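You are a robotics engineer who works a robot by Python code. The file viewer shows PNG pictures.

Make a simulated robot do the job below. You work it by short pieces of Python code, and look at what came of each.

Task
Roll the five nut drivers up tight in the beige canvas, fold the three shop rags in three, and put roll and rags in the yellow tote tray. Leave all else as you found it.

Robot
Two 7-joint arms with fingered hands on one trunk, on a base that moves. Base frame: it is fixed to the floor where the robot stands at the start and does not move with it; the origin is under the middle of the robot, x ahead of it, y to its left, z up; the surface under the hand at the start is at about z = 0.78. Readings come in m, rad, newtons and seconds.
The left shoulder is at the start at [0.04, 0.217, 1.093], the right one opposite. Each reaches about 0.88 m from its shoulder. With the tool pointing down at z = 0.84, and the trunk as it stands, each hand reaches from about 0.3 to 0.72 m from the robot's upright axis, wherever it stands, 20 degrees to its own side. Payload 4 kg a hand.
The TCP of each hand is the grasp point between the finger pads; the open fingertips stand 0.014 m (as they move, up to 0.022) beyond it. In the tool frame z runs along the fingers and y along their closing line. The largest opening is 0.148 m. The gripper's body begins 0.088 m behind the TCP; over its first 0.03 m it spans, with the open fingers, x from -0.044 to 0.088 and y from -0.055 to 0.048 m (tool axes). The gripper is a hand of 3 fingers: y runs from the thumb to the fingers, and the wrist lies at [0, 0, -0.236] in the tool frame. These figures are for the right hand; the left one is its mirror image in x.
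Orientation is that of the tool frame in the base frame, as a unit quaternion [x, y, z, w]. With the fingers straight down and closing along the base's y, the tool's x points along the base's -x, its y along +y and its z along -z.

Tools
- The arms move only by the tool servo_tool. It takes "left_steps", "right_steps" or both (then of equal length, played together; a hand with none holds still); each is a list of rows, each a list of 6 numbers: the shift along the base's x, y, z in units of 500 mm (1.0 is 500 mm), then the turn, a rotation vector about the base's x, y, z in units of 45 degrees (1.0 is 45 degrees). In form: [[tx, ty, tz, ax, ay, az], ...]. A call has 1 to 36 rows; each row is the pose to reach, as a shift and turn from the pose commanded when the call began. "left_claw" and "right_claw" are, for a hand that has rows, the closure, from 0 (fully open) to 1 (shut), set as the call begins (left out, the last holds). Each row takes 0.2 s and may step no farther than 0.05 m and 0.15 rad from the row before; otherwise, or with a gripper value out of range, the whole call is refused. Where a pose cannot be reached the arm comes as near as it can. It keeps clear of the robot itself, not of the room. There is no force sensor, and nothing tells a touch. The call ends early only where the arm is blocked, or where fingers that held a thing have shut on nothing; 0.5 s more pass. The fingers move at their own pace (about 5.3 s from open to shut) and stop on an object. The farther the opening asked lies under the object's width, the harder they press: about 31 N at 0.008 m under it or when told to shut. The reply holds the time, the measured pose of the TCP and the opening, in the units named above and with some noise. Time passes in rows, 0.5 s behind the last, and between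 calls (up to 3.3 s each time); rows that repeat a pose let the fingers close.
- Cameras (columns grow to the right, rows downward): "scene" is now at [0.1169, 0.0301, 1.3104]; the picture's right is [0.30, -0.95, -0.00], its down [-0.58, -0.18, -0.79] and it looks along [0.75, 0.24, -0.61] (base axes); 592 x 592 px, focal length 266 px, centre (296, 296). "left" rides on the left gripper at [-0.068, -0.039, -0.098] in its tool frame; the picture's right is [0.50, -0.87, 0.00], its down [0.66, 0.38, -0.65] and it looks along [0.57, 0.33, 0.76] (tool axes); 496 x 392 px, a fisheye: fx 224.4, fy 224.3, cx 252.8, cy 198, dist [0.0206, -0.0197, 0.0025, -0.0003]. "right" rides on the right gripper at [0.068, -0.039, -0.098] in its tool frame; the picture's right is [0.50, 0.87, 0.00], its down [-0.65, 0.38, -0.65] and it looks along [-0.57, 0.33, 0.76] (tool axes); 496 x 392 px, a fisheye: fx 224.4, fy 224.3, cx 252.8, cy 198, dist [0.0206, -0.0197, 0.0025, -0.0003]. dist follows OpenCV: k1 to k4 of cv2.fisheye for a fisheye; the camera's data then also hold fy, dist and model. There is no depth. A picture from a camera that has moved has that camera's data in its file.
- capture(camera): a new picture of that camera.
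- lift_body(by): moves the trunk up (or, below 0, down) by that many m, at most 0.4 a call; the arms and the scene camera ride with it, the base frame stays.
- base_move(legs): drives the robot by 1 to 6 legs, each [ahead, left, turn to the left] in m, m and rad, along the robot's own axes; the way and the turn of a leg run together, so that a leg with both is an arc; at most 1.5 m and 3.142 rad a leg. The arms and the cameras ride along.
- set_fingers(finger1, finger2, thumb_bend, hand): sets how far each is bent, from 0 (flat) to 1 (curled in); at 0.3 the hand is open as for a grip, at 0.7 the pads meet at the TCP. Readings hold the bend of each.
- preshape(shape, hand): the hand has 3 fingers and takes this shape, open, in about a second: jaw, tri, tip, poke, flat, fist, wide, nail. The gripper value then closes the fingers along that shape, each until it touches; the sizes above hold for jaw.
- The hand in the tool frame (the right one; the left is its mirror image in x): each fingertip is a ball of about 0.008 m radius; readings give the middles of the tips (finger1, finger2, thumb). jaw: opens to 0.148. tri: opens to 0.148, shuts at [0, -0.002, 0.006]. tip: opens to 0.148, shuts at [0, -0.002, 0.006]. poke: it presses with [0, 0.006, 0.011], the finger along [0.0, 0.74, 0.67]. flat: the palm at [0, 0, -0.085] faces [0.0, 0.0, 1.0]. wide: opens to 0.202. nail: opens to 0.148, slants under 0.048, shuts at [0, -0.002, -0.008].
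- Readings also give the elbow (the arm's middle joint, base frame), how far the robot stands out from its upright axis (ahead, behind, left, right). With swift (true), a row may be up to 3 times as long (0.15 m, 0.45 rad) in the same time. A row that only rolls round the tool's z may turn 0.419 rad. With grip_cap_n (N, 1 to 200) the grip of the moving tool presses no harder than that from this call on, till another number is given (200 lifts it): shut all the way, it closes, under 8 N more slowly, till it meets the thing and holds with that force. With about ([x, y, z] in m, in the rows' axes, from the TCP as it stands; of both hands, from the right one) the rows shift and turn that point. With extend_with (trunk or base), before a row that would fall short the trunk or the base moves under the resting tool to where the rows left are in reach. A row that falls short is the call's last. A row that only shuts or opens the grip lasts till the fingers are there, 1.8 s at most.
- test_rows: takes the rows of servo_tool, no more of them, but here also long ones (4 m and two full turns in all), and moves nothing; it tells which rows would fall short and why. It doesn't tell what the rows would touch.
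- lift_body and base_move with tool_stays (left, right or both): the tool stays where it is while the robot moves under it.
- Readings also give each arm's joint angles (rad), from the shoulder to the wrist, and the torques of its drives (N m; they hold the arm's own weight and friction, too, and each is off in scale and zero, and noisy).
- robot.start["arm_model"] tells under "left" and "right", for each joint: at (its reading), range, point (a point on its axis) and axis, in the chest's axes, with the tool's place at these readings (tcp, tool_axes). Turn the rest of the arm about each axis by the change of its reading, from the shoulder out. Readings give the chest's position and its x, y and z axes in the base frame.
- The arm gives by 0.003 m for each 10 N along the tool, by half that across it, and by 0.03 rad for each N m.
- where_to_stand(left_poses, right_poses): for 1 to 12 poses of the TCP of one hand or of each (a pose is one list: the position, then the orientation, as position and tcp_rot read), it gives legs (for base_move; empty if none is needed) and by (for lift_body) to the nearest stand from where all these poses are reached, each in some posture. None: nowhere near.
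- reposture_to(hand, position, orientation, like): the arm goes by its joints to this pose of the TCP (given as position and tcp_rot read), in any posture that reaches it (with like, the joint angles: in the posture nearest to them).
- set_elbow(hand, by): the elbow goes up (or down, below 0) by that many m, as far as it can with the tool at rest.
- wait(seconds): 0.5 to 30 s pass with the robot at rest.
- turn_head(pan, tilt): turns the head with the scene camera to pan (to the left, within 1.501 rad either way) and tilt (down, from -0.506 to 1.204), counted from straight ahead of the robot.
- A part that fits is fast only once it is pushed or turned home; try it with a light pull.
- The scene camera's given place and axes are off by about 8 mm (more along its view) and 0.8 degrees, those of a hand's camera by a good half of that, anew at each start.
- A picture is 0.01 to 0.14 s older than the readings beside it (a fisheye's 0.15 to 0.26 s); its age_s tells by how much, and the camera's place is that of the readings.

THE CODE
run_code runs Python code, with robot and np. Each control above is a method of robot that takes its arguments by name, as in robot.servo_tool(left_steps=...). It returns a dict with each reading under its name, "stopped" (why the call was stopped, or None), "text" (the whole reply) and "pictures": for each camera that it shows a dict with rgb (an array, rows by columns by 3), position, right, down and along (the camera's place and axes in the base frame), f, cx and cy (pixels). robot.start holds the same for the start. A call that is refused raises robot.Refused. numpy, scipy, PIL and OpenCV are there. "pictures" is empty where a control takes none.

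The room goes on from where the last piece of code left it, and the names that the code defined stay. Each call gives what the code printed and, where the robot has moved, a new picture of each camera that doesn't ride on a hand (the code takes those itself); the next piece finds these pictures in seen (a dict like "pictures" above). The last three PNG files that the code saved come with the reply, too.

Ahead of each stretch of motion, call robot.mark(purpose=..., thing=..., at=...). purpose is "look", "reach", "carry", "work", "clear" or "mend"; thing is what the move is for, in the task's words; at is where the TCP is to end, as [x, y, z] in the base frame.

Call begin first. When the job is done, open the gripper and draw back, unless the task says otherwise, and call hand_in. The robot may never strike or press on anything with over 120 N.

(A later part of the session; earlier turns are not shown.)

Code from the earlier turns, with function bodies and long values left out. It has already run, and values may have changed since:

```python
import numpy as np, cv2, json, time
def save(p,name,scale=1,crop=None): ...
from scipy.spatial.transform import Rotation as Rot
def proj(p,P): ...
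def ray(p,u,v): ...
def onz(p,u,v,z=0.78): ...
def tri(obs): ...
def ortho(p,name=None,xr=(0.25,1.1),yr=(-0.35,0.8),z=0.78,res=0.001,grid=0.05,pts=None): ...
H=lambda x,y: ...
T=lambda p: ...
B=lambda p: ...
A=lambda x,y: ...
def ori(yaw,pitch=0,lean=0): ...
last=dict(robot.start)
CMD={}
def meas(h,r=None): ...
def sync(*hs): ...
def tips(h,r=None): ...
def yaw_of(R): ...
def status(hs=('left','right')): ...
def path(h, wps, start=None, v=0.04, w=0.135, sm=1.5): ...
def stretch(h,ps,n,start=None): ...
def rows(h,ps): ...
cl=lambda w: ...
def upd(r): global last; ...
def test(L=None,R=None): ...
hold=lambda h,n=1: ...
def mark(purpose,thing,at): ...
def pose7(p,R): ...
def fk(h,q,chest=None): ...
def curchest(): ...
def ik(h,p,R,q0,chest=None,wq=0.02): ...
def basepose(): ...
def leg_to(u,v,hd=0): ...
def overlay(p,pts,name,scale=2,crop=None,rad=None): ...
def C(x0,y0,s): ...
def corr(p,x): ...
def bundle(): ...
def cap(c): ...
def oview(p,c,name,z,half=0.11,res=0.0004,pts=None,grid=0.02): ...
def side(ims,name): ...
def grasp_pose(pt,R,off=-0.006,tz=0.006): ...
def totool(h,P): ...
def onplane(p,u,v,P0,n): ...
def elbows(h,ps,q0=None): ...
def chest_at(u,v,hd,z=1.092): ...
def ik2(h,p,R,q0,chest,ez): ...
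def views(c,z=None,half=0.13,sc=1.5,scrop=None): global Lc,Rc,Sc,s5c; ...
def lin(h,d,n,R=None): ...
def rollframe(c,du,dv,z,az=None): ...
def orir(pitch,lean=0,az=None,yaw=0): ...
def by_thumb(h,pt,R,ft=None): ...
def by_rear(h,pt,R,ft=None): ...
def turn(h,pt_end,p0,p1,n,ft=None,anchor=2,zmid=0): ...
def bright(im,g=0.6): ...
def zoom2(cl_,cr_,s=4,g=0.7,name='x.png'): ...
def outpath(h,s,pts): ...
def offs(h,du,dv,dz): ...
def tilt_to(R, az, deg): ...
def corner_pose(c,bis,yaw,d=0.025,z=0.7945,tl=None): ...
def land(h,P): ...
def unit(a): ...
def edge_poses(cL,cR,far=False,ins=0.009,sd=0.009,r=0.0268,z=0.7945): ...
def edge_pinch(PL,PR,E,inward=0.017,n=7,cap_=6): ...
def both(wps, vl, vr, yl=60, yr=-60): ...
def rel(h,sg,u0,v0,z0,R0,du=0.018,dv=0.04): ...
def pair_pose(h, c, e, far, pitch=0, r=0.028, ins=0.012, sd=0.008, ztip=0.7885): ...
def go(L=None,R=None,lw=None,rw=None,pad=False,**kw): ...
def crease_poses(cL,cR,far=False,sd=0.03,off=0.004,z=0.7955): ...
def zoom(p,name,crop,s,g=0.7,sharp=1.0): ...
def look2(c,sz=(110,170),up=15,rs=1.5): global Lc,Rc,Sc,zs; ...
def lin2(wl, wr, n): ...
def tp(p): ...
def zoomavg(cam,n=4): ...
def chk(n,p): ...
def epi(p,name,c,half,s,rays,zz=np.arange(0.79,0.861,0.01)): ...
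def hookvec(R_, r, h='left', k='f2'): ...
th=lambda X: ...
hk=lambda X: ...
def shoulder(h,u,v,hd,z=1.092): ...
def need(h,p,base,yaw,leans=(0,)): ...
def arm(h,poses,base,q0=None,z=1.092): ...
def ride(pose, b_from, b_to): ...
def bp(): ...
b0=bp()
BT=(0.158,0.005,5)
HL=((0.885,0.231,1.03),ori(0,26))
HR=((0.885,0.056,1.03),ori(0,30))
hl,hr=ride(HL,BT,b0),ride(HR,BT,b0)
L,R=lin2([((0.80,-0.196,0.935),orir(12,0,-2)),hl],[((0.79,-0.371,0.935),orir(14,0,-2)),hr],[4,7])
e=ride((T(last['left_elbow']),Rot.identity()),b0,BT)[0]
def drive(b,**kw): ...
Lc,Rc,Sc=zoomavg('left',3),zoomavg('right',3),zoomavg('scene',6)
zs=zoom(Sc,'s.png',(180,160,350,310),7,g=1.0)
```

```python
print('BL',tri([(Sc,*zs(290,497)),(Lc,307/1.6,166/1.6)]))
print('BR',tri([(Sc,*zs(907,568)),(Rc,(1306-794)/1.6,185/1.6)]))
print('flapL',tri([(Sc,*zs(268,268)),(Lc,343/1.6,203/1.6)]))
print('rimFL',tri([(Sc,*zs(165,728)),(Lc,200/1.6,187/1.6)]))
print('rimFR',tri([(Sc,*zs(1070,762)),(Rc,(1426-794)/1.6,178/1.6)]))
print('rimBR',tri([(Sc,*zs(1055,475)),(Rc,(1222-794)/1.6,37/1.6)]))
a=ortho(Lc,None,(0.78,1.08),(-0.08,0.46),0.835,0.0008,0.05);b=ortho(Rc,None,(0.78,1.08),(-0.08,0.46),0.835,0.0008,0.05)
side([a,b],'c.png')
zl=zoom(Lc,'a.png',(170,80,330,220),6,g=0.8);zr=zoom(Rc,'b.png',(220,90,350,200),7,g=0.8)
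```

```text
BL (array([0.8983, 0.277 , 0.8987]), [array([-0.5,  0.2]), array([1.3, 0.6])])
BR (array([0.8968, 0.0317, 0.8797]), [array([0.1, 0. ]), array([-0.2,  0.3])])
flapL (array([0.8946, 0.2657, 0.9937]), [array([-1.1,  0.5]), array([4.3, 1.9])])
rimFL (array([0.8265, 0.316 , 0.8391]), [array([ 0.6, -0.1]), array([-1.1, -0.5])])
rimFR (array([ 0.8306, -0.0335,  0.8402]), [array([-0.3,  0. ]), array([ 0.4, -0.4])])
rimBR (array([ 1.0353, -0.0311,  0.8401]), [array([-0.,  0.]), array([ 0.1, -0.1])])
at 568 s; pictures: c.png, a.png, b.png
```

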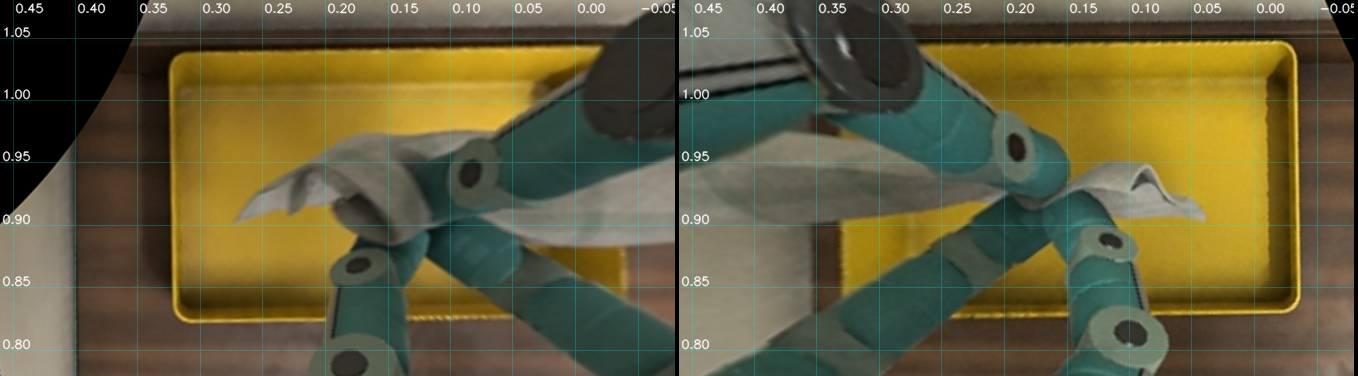

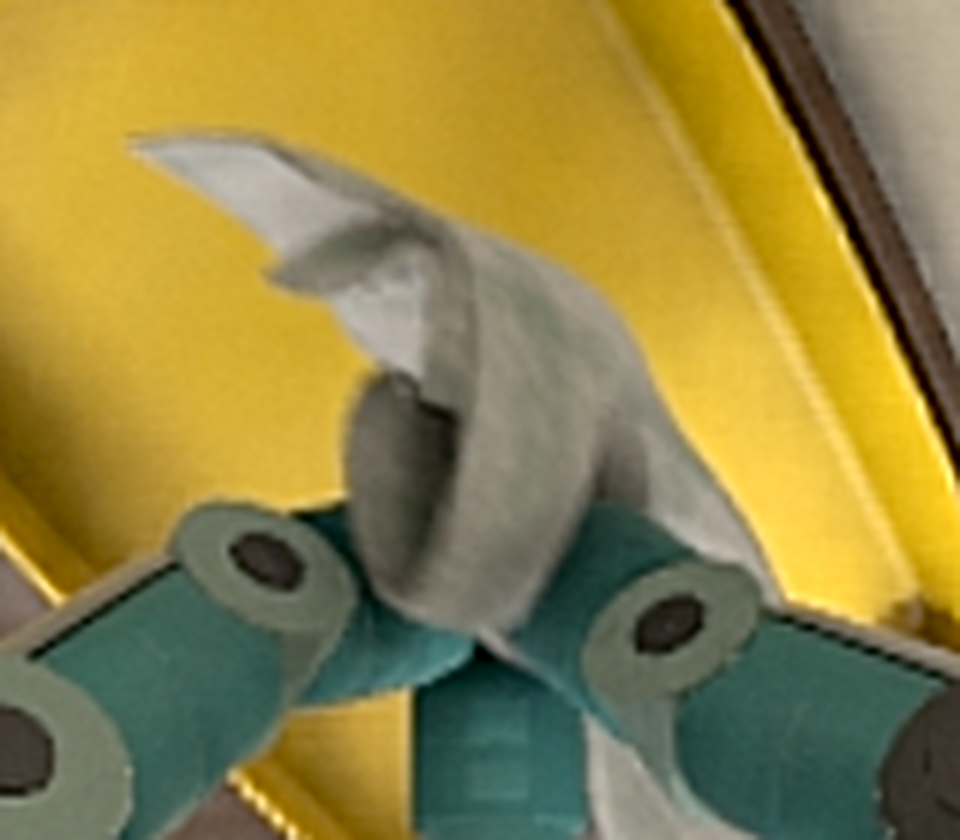

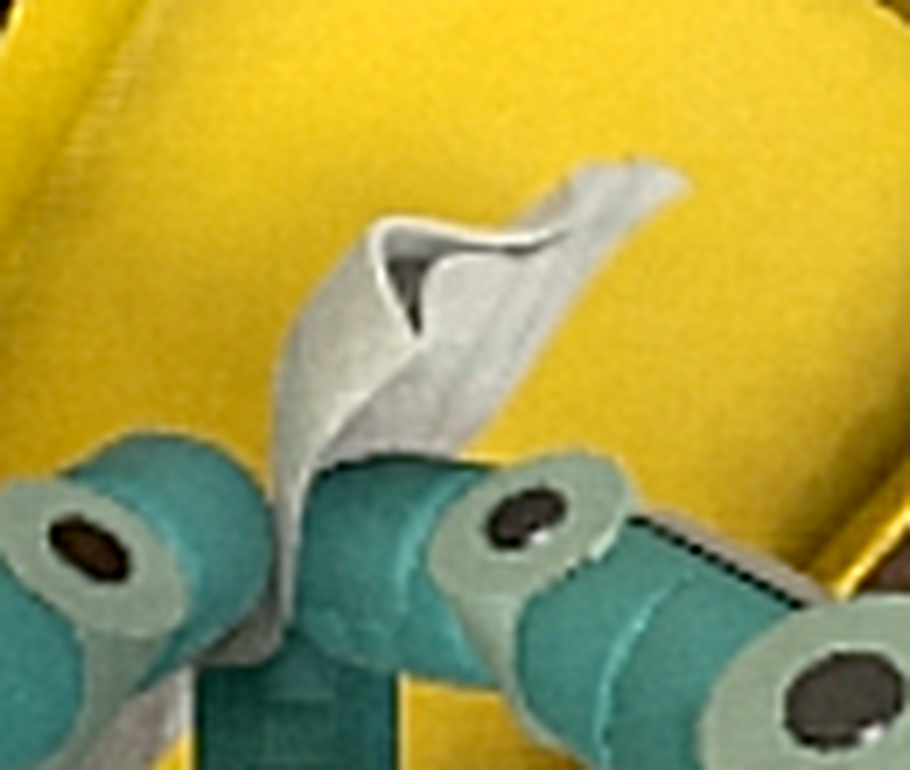

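```python
def pit(h,p,d=0.626,yaw=0,lean=0,lo=0):
    sh=shoulder(h,*bp(),T(last['chest position'])[2])
    for a in np.arange(lo,80,0.5):
        if np.linalg.norm(np.array(p)+ori(yaw,a,lean).apply([0,0,-0.236])-sh)<d: return a
    return None
def P_(h,p,lean=0,yaw=0,d=0.626,lo=0):
    a=pit(h,p,d,yaw,lean,lo);return (np.array(p,float),ori(yaw,a,lean))
vl,vr=0.2245,0.050
WL=[(0.895,vl,0.925),(0.935,vl,0.888),(0.965,vl,0.862),(0.958,vl,0.835),(0.952,vl,0.815)]
WR=[(0.895,vr,0.942),(0.935,vr,0.905),(0.965,vr,0.880),(0.952,vr,0.845),(0.935,vr,0.817)]
print([pit('left',p) for p in WL],[pit('right',p,lean=8) for p in WR],[pit('right',p) for p in WR])
wl=[P_('left',p) for p in WL];wr=[P_('right',p,8,d=0.629) for p in WR]
L,R=lin2(wl,wr,[5,3,3,3,3])
r=test(L,R)
print(elbows('left',L)[:,1].round(3))
```

```text
[np.float64(21.0), np.float64(31.0), np.float64(41.0), np.float64(39.5), np.float64(38.0)] [np.float64(22.5), np.float64(32.5), np.float64(42.0), np.float64(38.5), np.float64(34.0)] [np.float64(25.5), np.float64(36.0), np.float64(46.0), np.float64(42.5), np.float64(38.0)]
every row is in reach
left fingertips at the last pose, as now bent (base frame): [[0.774, 0.598, 0.805], [0.782, 0.584, 0.805], [0.788, 0.594, 0.814]]
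right fingertips at the last pose, as now bent (base frame): [[0.835, 0.419, 0.808], [0.829, 0.428, 0.809], [0.843, 0.429, 0.816]]
[0.316 0.314 0.311 0.306 0.3   0.295 0.294 0.293 0.293 0.294 0.295 0.294 0.294 0.293 0.293 0.293 0.292 0.291 0.291]
at 568 s; pictures: scene
```

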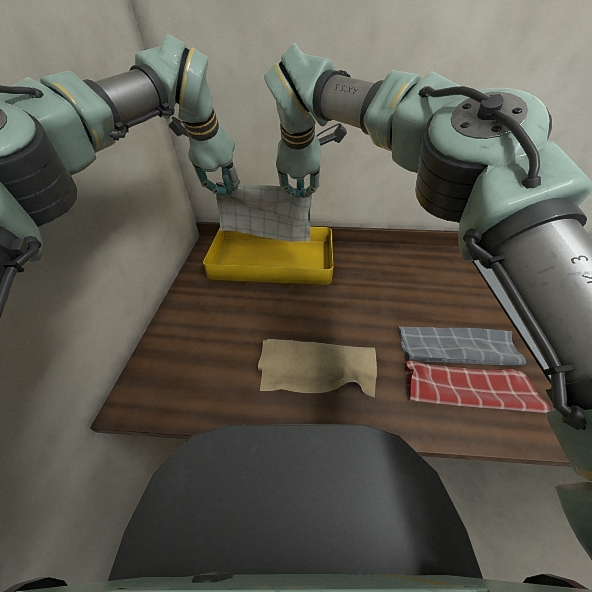

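```python
WL=[(0.897,vl,0.925),(0.937,vl,0.890),(0.970,vl,0.864)]
WR=[(0.897,vr,0.942),(0.937,vr,0.908),(0.972,vr,0.882)]
wl=[P_('left',p) for p in WL];wr=[P_('right',p,8,d=0.629) for p in WR]
L,R=lin2(wl,wr,[5,3,3])
go(L,R)
status()
def tote_look():
    global Lc,Rc,Sc,zs
    Lc,Rc,Sc=zoomavg('left',3),zoomavg('right',3),zoomavg('scene',6)
    side([cv2.resize(Lc['rgb'],None,fx=1.6,fy=1.6,interpolation=cv2.INTER_CUBIC),cv2.resize(Rc['rgb'],None,fx=1.6,fy=1.6,interpolation=cv2.INTER_CUBIC)],'h.png')
    zs=zoom(Sc,'s.png',(190,195,345,295),8,g=1.0)
    a=ortho(Lc,None,(0.82,1.06),(-0.05,0.34),0.786,0.0005,0.02);b=ortho(Rc,None,(0.82,1.06),(-0.05,0.34),0.786,0.0005,0.02)
    side([a,b],'c.png')
tote_look()
```

```text
left p [0.9684 0.2241 0.8632] err [-1.6 -0.4 -0.8] rerr [-0.1 -0.2 -0.4] yaw -0 z [ 0.68 -0.01 -0.74] w 0.0 elb [0.539 0.307 1.079]
    q [1.546, 0.213, -1.768, 0.716, -2.072, 0.878, 0.38] tq [20.36, 1.22, 4.67, -1.91, -0.69, -0.58, -0.04] bend [0.68, 0.69, 0.7]
    tips [[0.9679, 0.2336, 0.8537], [0.9693, 0.2175, 0.8528], [0.9788, 0.2238, 0.863]]
right p [0.9691 0.0501 0.8815] err [-2.9  0.1 -0.5] rerr [-0.   0.3  0. ] yaw 0 z [ 0.67  0.14 -0.73] w 0.0 elb [ 0.577 -0.143  1.091]
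    q [1.583, 0.0, -1.82, 0.653, -2.103, 0.932, 0.648] tq [23.51, 0.84, 3.92, -1.4, -0.35, -0.54, -0.04] bend [0.7, 0.7, 0.7]
    tips [[0.971, 0.0455, 0.8732], [0.9701, 0.0551, 0.8739], [0.9808, 0.0512, 0.8832]]
t 572.1 stopped None chest [0.165 0.012 1.093]
at 572 s; pictures: scene, h.png, s.png, c.png
```

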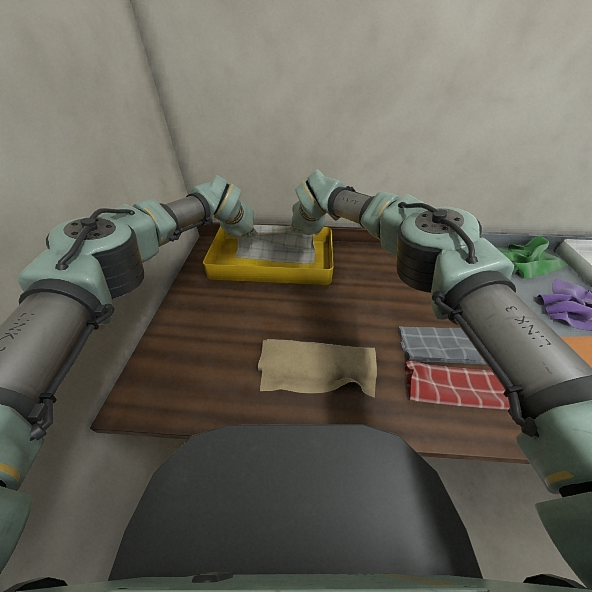

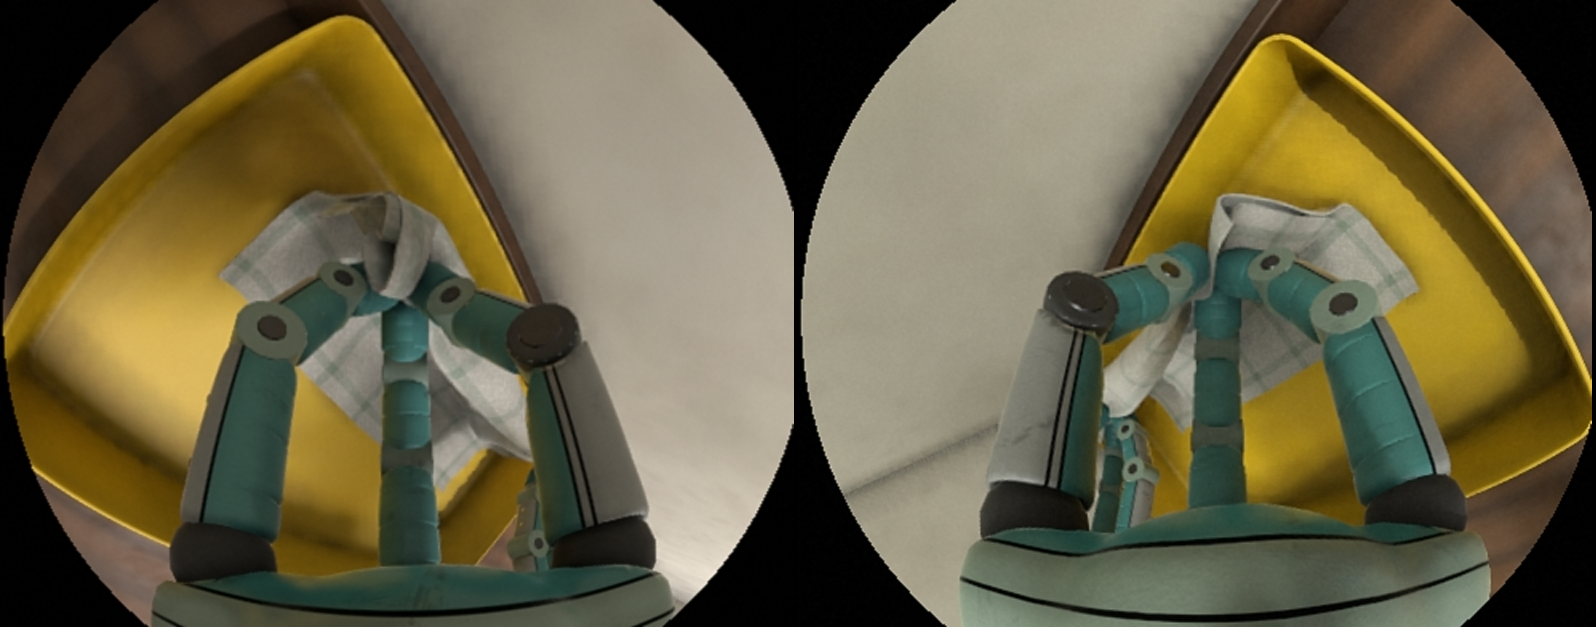

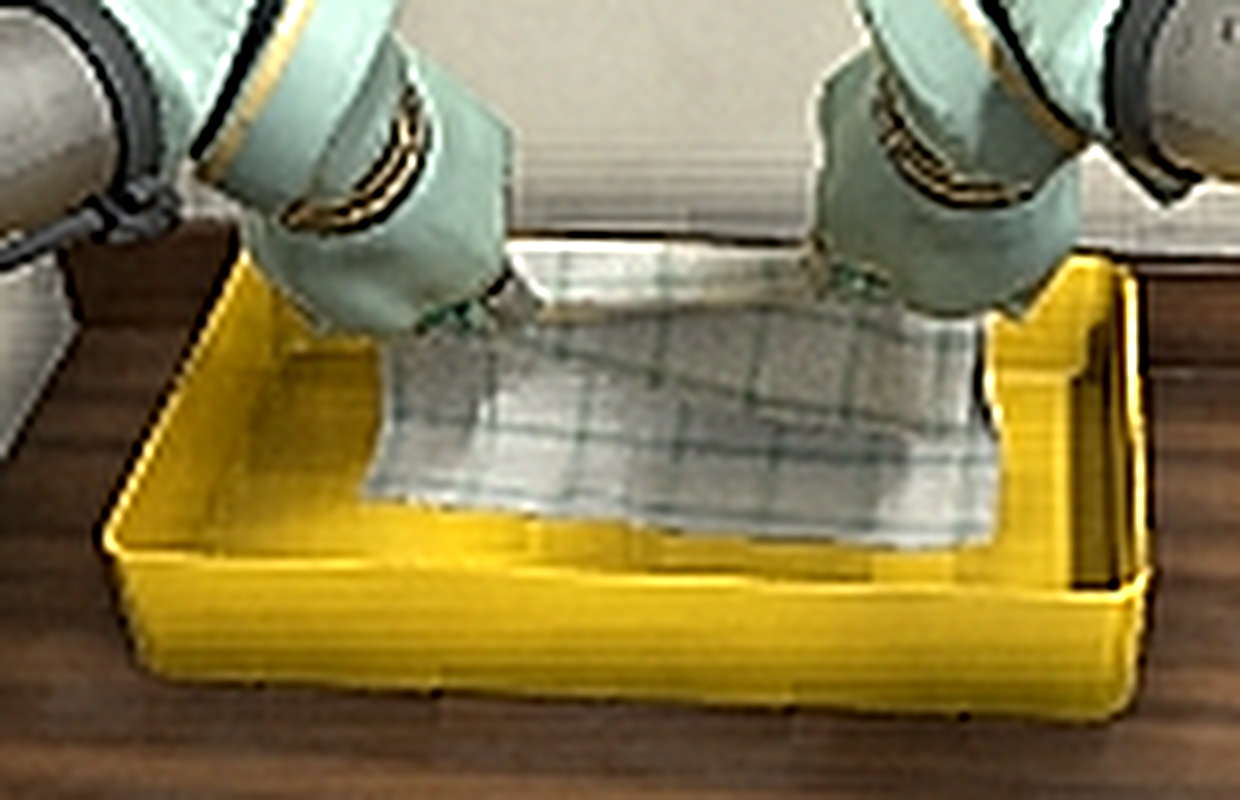

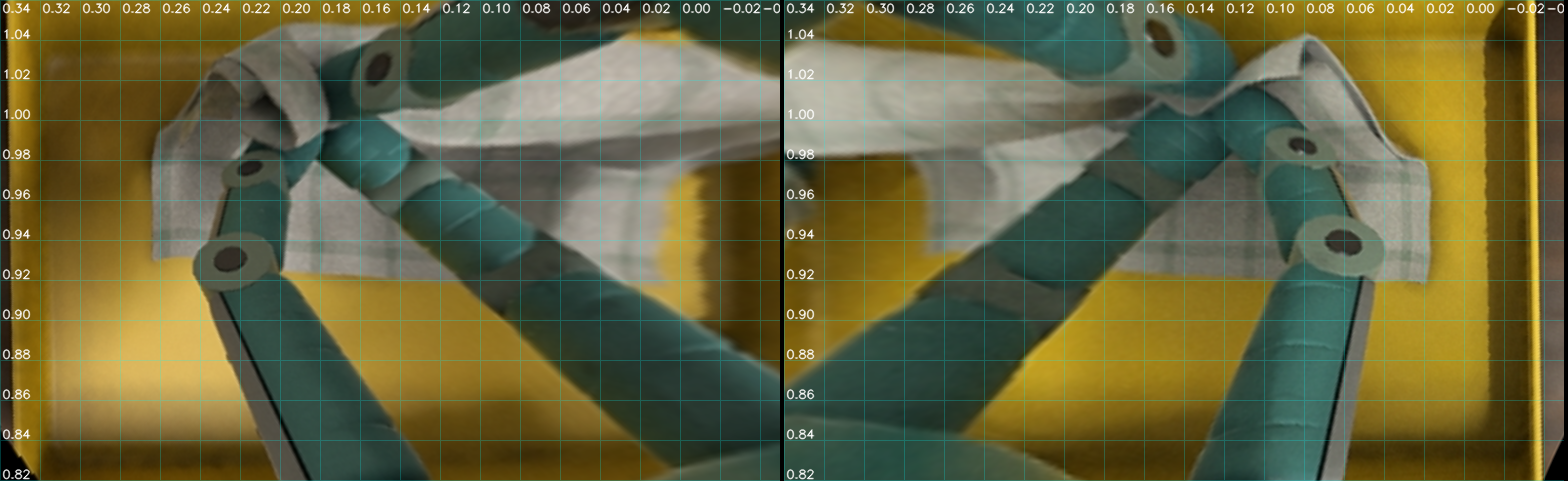

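```python
WL=[(0.977,vl,0.842),(0.976,vl,0.815)]
WR=[(0.972,vr,0.85),(0.952,vr,0.816)]
wl=[P_('left',p,d=0.629) for p in WL];wr=[P_('right',p,8,d=0.629) for p in WR]
print([pit('left',p,0.629) for p in WL])
L,R=lin2(wl,wr,[3,3])
go(L,R)
status()
tote_look()
```

```text
[np.float64(44.5), np.float64(46.0)]
left p [0.9755 0.2241 0.8143] err [-0.5 -0.4 -0.7] rerr [ 0.1  0.1 -0.4] yaw -0 z [ 0.72 -0.   -0.7 ] w 0.0 elb [0.537 0.297 1.043]
    q [1.445, 0.183, -1.761, 0.642, -2.131, 0.728, 0.463] tq [19.68, 0.98, 4.85, -2.32, -0.6, -0.7, -0.05] bend [0.68, 0.69, 0.7]
    tips [[0.9755, 0.2336, 0.8048], [0.977, 0.2175, 0.8039], [0.9859, 0.2238, 0.8147]]
right p [0.9485 0.05   0.8154] err [-3.5  0.  -0.6] rerr [-0.1  0.5 -0. ] yaw 0 z [ 0.62  0.14 -0.78] w 0.0 elb [ 0.576 -0.145  1.059]
    q [1.496, 0.003, -1.833, 0.667, -2.112, 0.913, 0.681] tq [21.75, 0.01, 3.84, -1.8, -0.17, -0.41, -0.11] bend [0.7, 0.7, 0.7]
    tips [[0.9498, 0.0454, 0.807], [0.9489, 0.055, 0.8077], [0.9603, 0.0512, 0.8163]]
t 574.2 stopped None chest [0.165 0.012 1.093]
at 574 s; pictures: scene, h.png, s.png, c.png
```

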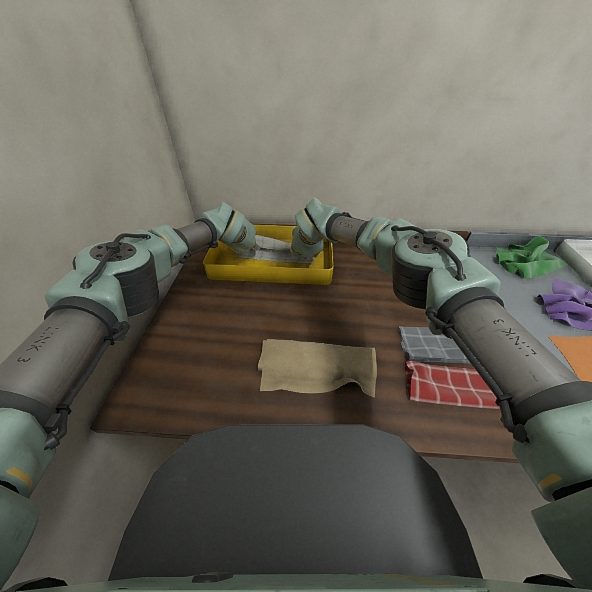

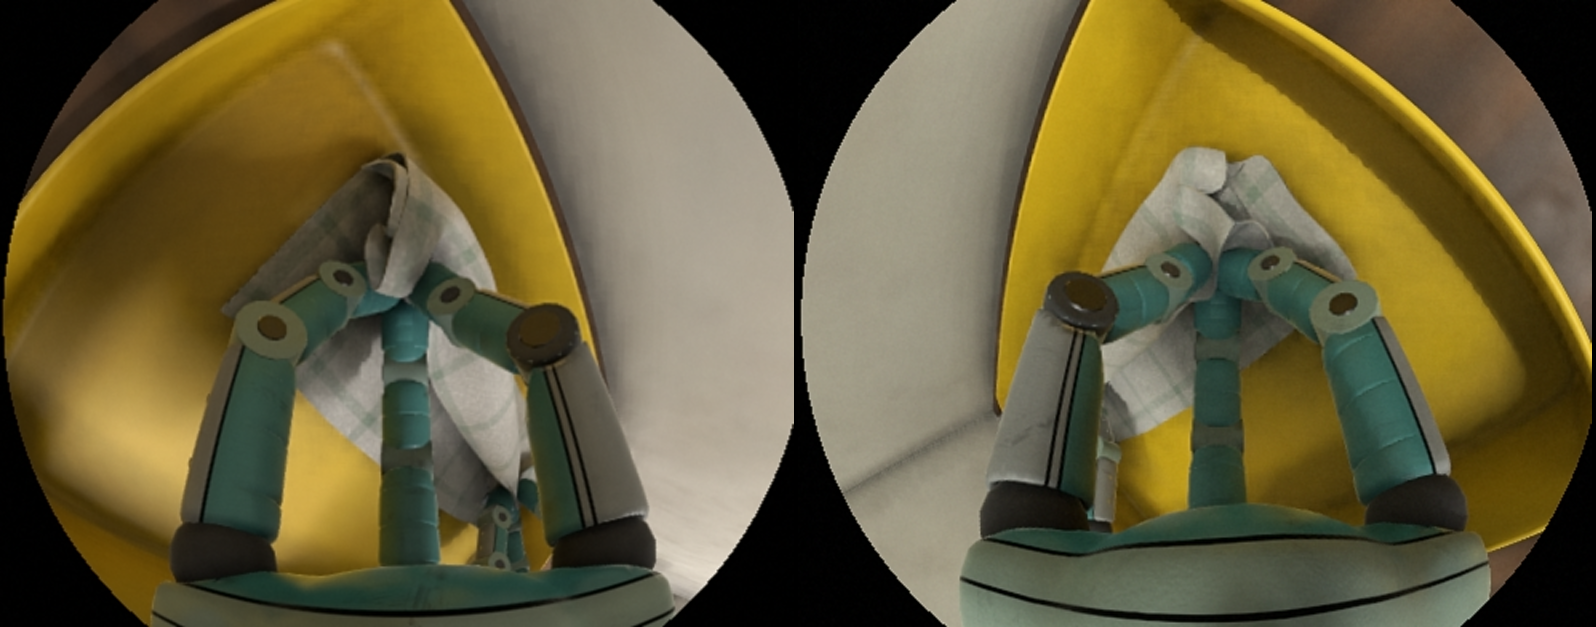

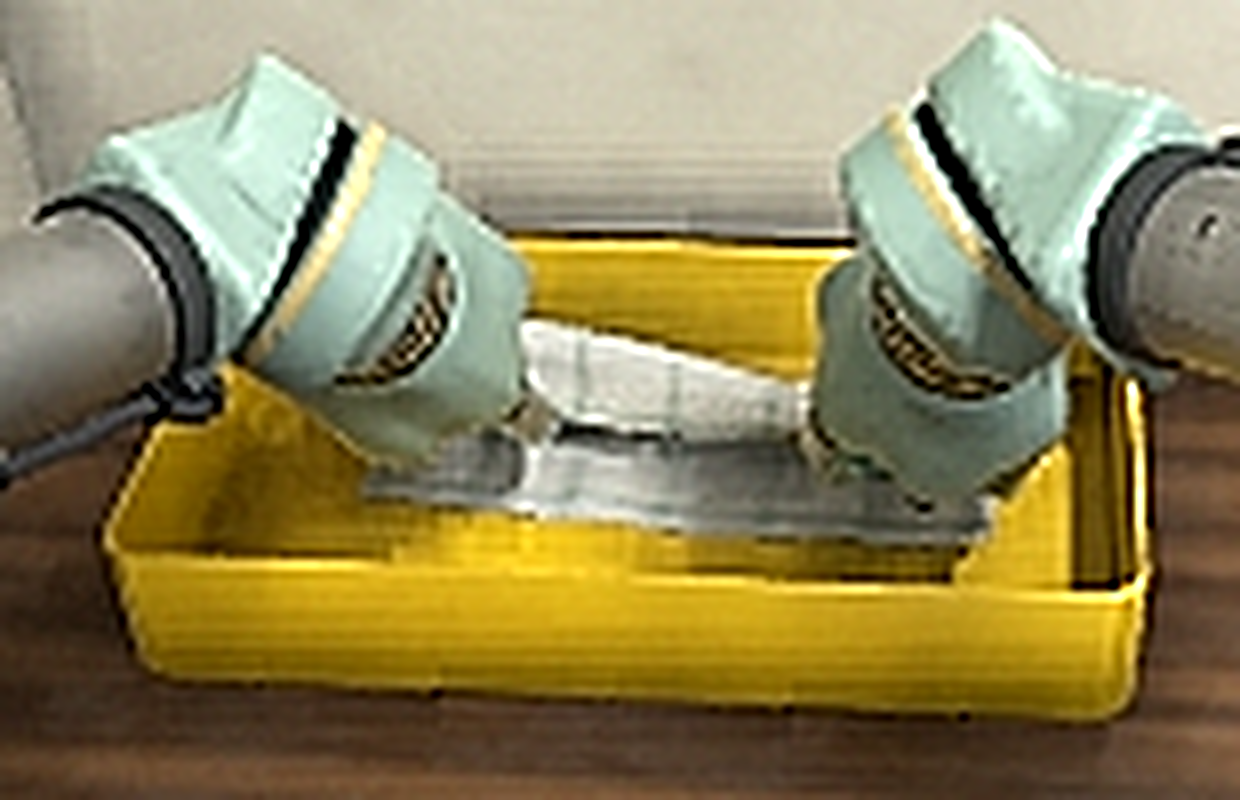

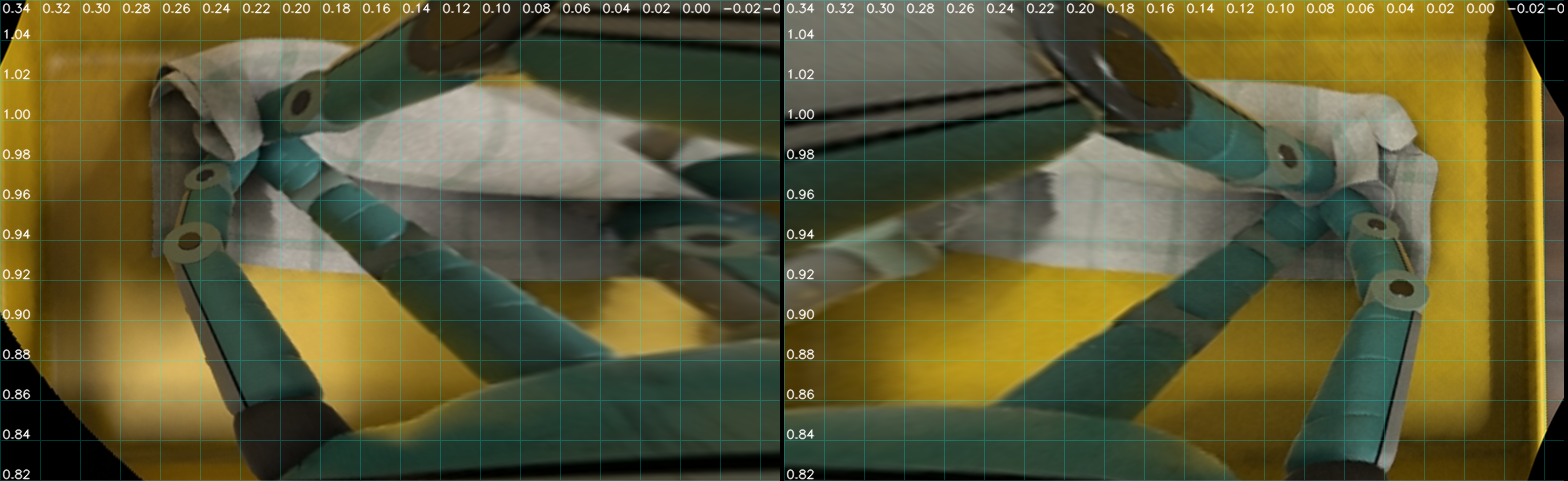

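```python
zr=zoom(Rc,'a.png',(180,80,370,230),6,g=0.8)
WL=[(0.964,vl+0.001,0.820),(0.953,vl+0.002,0.814)]
WR=[(0.938,vr-0.001,0.823),(0.926,vr-0.002,0.816)]
wl=[P_('left',p,d=0.629) for p in WL];wr=[P_('right',p,8,d=0.629) for p in WR]
L,R=lin2(wl,wr,[2,2])
go(L,R)
status()
tote_look()
zr=zoom(Rc,'s.png',(180,80,370,230),6,g=0.8)
```

```text
left p [0.9519 0.2259 0.8135] err [-1.1 -0.6 -0.5] rerr [ 0.1  0.  -0.6] yaw -1 z [ 0.61 -0.   -0.79] w 0.0 elb [0.538 0.301 1.056]
    q [1.484, 0.194, -1.766, 0.663, -2.021, 0.902, 0.3] tq [20.43, 1.35, 4.65, -3.49, -0.8, -0.38, -0.05] bend [0.68, 0.69, 0.7]
    tips [[0.9506, 0.2354, 0.8041], [0.9519, 0.2193, 0.803], [0.9623, 0.2256, 0.8124]]
right p [0.9226 0.0485 0.8155] err [-3.4  0.5 -0.5] rerr [-0.   0.3  0.1] yaw 0 z [ 0.49  0.14 -0.86] w 0.0 elb [ 0.577 -0.146  1.069]
    q [1.522, 0.009, -1.808, 0.668, -1.993, 1.066, 0.527] tq [21.91, 1.3, 3.44, -1.95, -0.42, -0.22, -0.05] bend [0.7, 0.7, 0.7]
    tips [[0.9226, 0.0439, 0.807], [0.9218, 0.0535, 0.8079], [0.9363, 0.0495, 0.8155]]
t 575.9 stopped None chest [0.165 0.012 1.093]
at 576 s; pictures: scene, h.png, c.png, s.png
```

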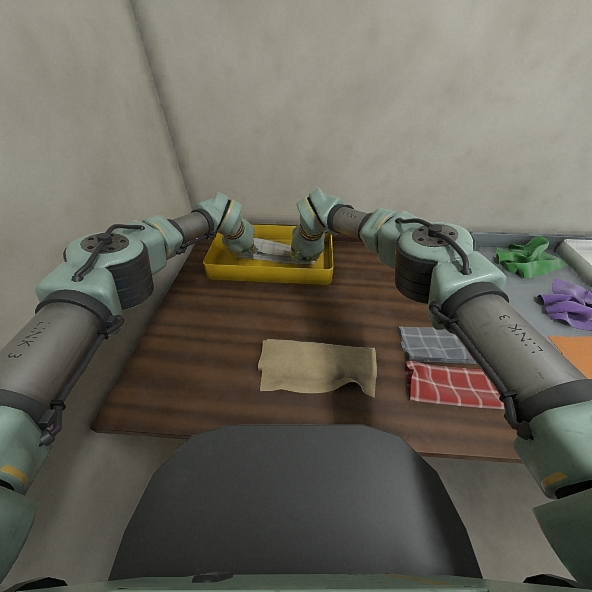

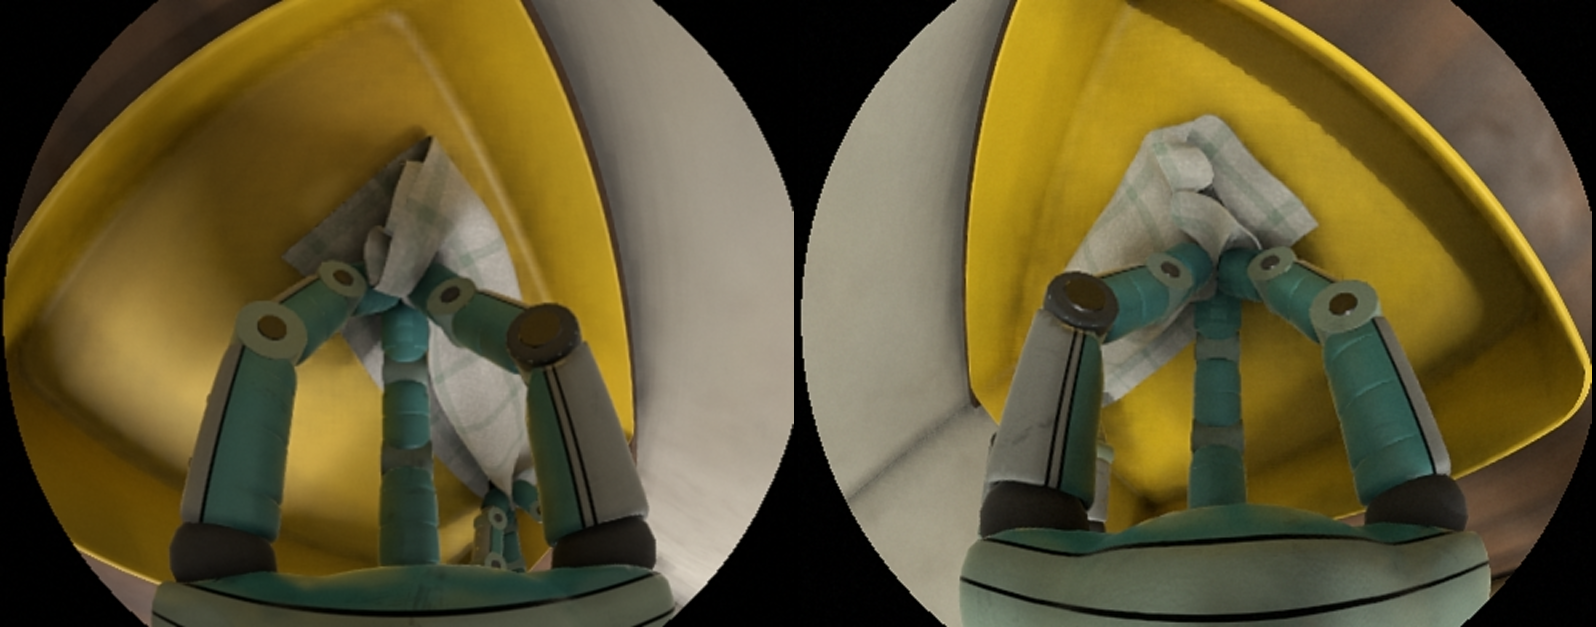

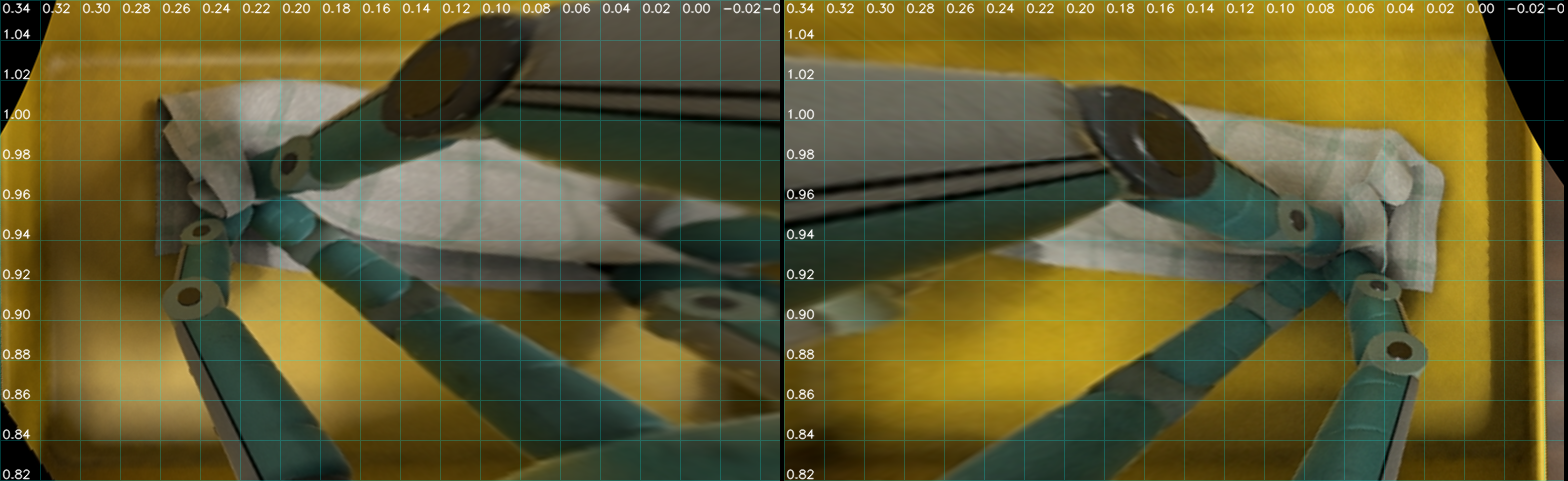

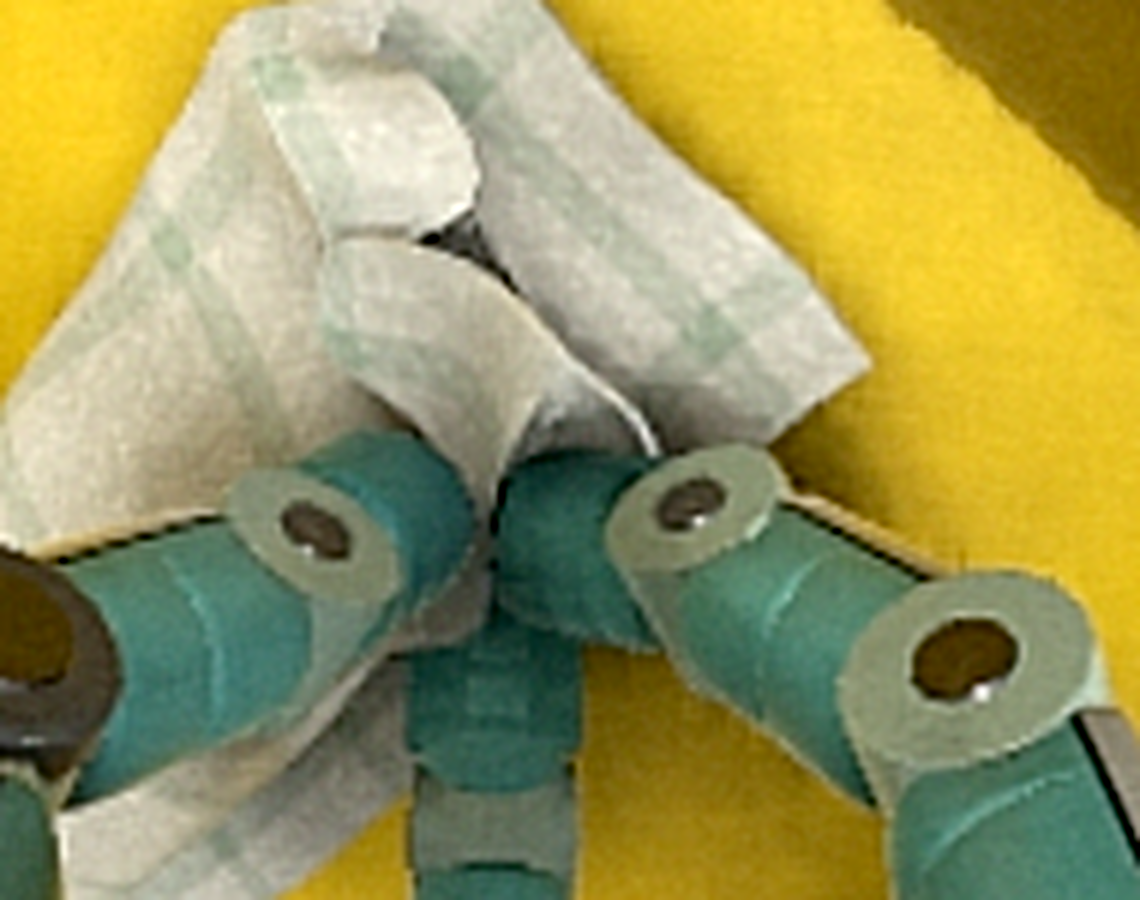

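```python
mark('clear','white shop rag',(0.90,0.21,0.91))
pL,RL=CMD['left'];pR,RR=CMD['right']
L=[(pL+np.array([-0.0015,0.0008,0.002])*i,RL) for i in range(1,6)]
R=[(pR+np.array([-0.0005,-0.0008,0.002])*i,RR) for i in range(1,6)]
L+=path('left',[P_('left',(0.925,0.228,0.86),d=0.622),P_('left',(0.89,0.215,0.91),d=0.622)],start=L[-1],v=0.025);R+=path('right',[P_('right',(0.91,0.045,0.86),8),P_('right',(0.88,0.03,0.91),6)],start=R[-1],v=0.025)
n=max(len(L),len(R));print(len(L),len(R))
go(L,R,lw=0.04,rw=0.04,pad=True)
status()
tote_look()
```

```text
11 11
left p [0.8889 0.2145 0.9101] err [-1.1 -0.5  0.1] rerr [-0.5 -0.2 -0.5] yaw -0 z [ 0.35 -0.01 -0.94] w 0.0402 elb [0.536 0.308 1.14 ]
    q [1.721, 0.215, -1.826, 0.763, -1.869, 1.41, 0.066] tq [19.23, 0.42, 5.42, -2.78, -0.51, -0.38, -0.05] bend [0.59, 0.59, 0.59]
    tips [[0.8783, 0.2383, 0.8992], [0.8781, 0.1901, 0.9002], [0.917, 0.2147, 0.9139]]
right p [0.8767 0.0299 0.9099] err [-3.3 -0.1 -0.1] rerr [-0.3  0.2 -0.1] yaw -0 z [ 0.29  0.1  -0.95] w 0.041 elb [ 0.576 -0.159  1.142]
    q [1.724, 0.044, -1.819, 0.723, -1.843, 1.47, 0.319] tq [21.0, 0.07, 4.5, -1.92, -0.03, -0.38, -0.07] bend [0.59, 0.59, 0.59]
    tips [[0.8661, 0.0068, 0.8979], [0.8644, 0.0542, 0.9026], [0.9057, 0.0302, 0.9122]]
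t 579.3 stopped None chest [0.165 0.012 1.093]
at 579 s; pictures: scene, h.png, s.png, c.png
```

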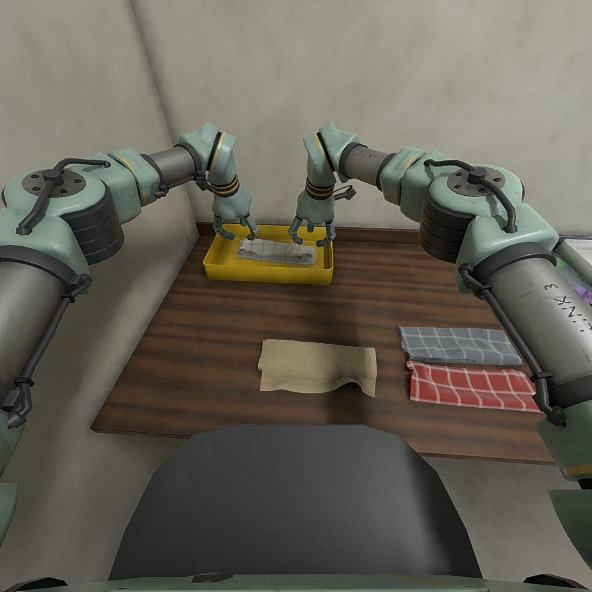

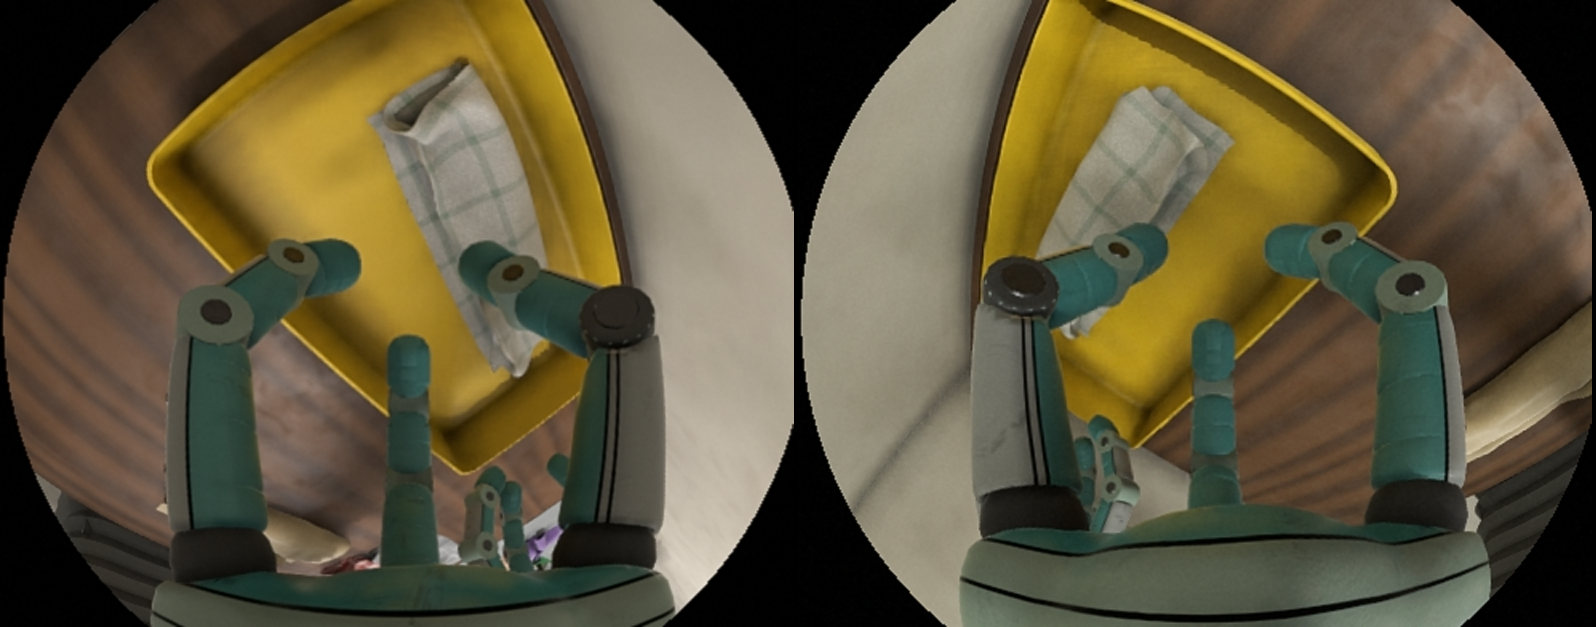

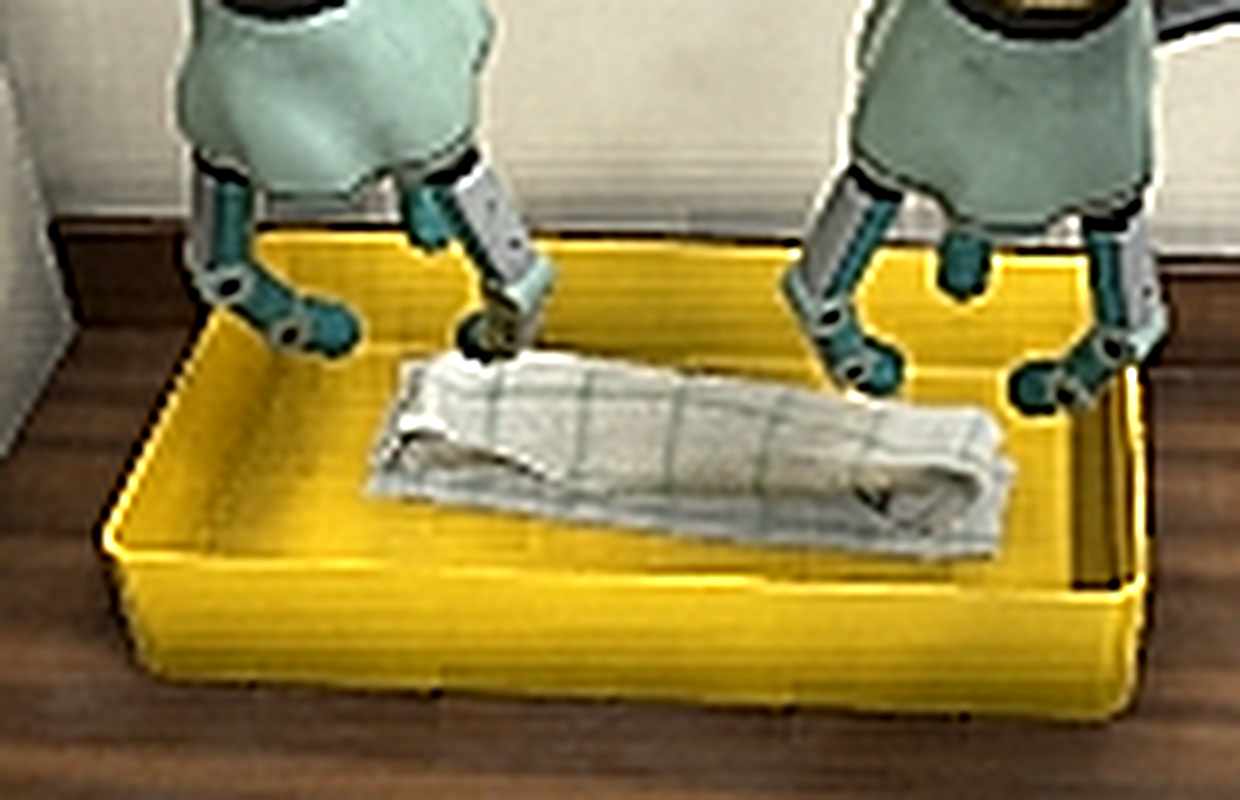

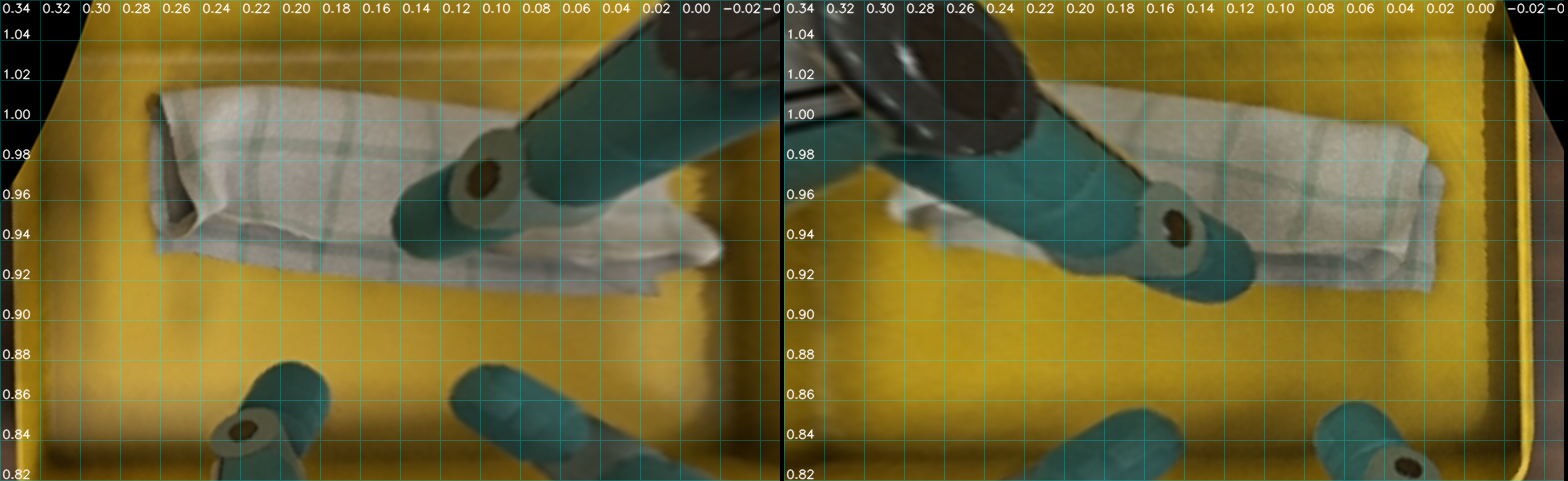

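```python
BG=(0.158,-0.15,4.8)
GL=(np.array([0.625,-0.228,0.86]),ori(0));GR=(np.array([0.625,-0.42,0.86]),ori(0))
print(arm('left',[GL,((0.61,-0.228,0.796),ori(0))],BG).round(2));print(arm('right',[GR,((0.61,-0.42,0.796),ori(0))],BG).round(2))
mark('reach','grey shop rag',(0.615,-0.228,0.796))
drive(BG)
L,R=lin2([GL],[GR],[11])
r=test(L,R)
if 'every row' in r['text']:
    go(L,R,lw=0.04,rw=0.04)
    status()
    Lc,Rc,Sc=zoomavg('left',4),zoomavg('right',4),zoomavg('scene',6)
    side([cv2.resize(Lc['rgb'],None,fx=1.6,fy=1.6,interpolation=cv2.INTER_CUBIC),cv2.resize(Rc['rgb'],None,fx=1.6,fy=1.6,interpolation=cv2.INTER_CUBIC)],'h.png')
    a=ortho(Lc,None,(0.48,0.73),(-0.48,-0.14),0.786,0.00045,0.02);b=ortho(Rc,None,(0.48,0.73),(-0.5,-0.16),0.786,0.00045,0.02)
    side([a,b],'c.png')
```

```text
[[ 0.54  0.03  1.14  0.53  0.    0.    1.73 -0.1  -1.79  1.39 -1.86  1.64  0.88]
 [ 0.54  0.03  1.1   0.52  0.    0.    1.61 -0.1  -1.84  1.44 -1.94  1.56  0.98]]
[[ 0.45 -0.63  1.15  0.41  0.    0.    1.88  0.99 -2.    1.97 -1.96  1.63  0.52]
 [ 0.46 -0.64  1.12  0.4   0.    0.    1.74  1.01 -2.02  2.01 -2.05  1.5   0.64]]
base [ 0.157  -0.1468  4.8052] None
every row is in reach
left fingertips at the last pose, as now bent (base frame): [[0.643, 0.057, 0.854], [0.662, 0.013, 0.854], [0.691, 0.052, 0.854]]
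right fingertips at the last pose, as now bent (base frame): [[0.737, -0.162, 0.854], [0.718, -0.118, 0.854], [0.766, -0.123, 0.854]]
left p [ 0.6252 -0.232   0.8604] err [ 0.2 -4.   0.4] rerr [-0.3 -0.  -0.3] yaw -0 z [ 0. -0. -1.] w 0.0402 elb [0.538 0.034 1.146]
    q [1.733, -0.101, -1.78, 1.393, -1.864, 1.642, 0.876] tq [15.71, 2.02, 7.09, -2.43, -0.52, -0.06, 0.05] bend [0.59, 0.59, 0.59]
    tips [[0.6114, -0.2082, 0.8541], [0.6116, -0.2564, 0.8548], [0.6528, -0.2318, 0.854]]
right p [ 0.6224 -0.4229  0.86  ] err [-2.6 -2.9  0. ] rerr [0.1 0.1 0. ] yaw 0 z [-0.  0. -1.] w 0.041 elb [ 0.448 -0.636  1.154]
    q [1.904, 1.004, -2.007, 1.981, -1.955, 1.627, 0.524] tq [13.7, -2.8, 6.79, -0.86, -0.03, -0.22, 0.02] bend [0.59, 0.59, 0.59]
    tips [[0.6088, -0.4467, 0.8539], [0.6085, -0.3991, 0.8543], [0.6508, -0.4232, 0.8538]]
t 585.2 stopped None chest [ 0.16  -0.151  1.093]
at 585 s; pictures: scene, h.png, c.png
```

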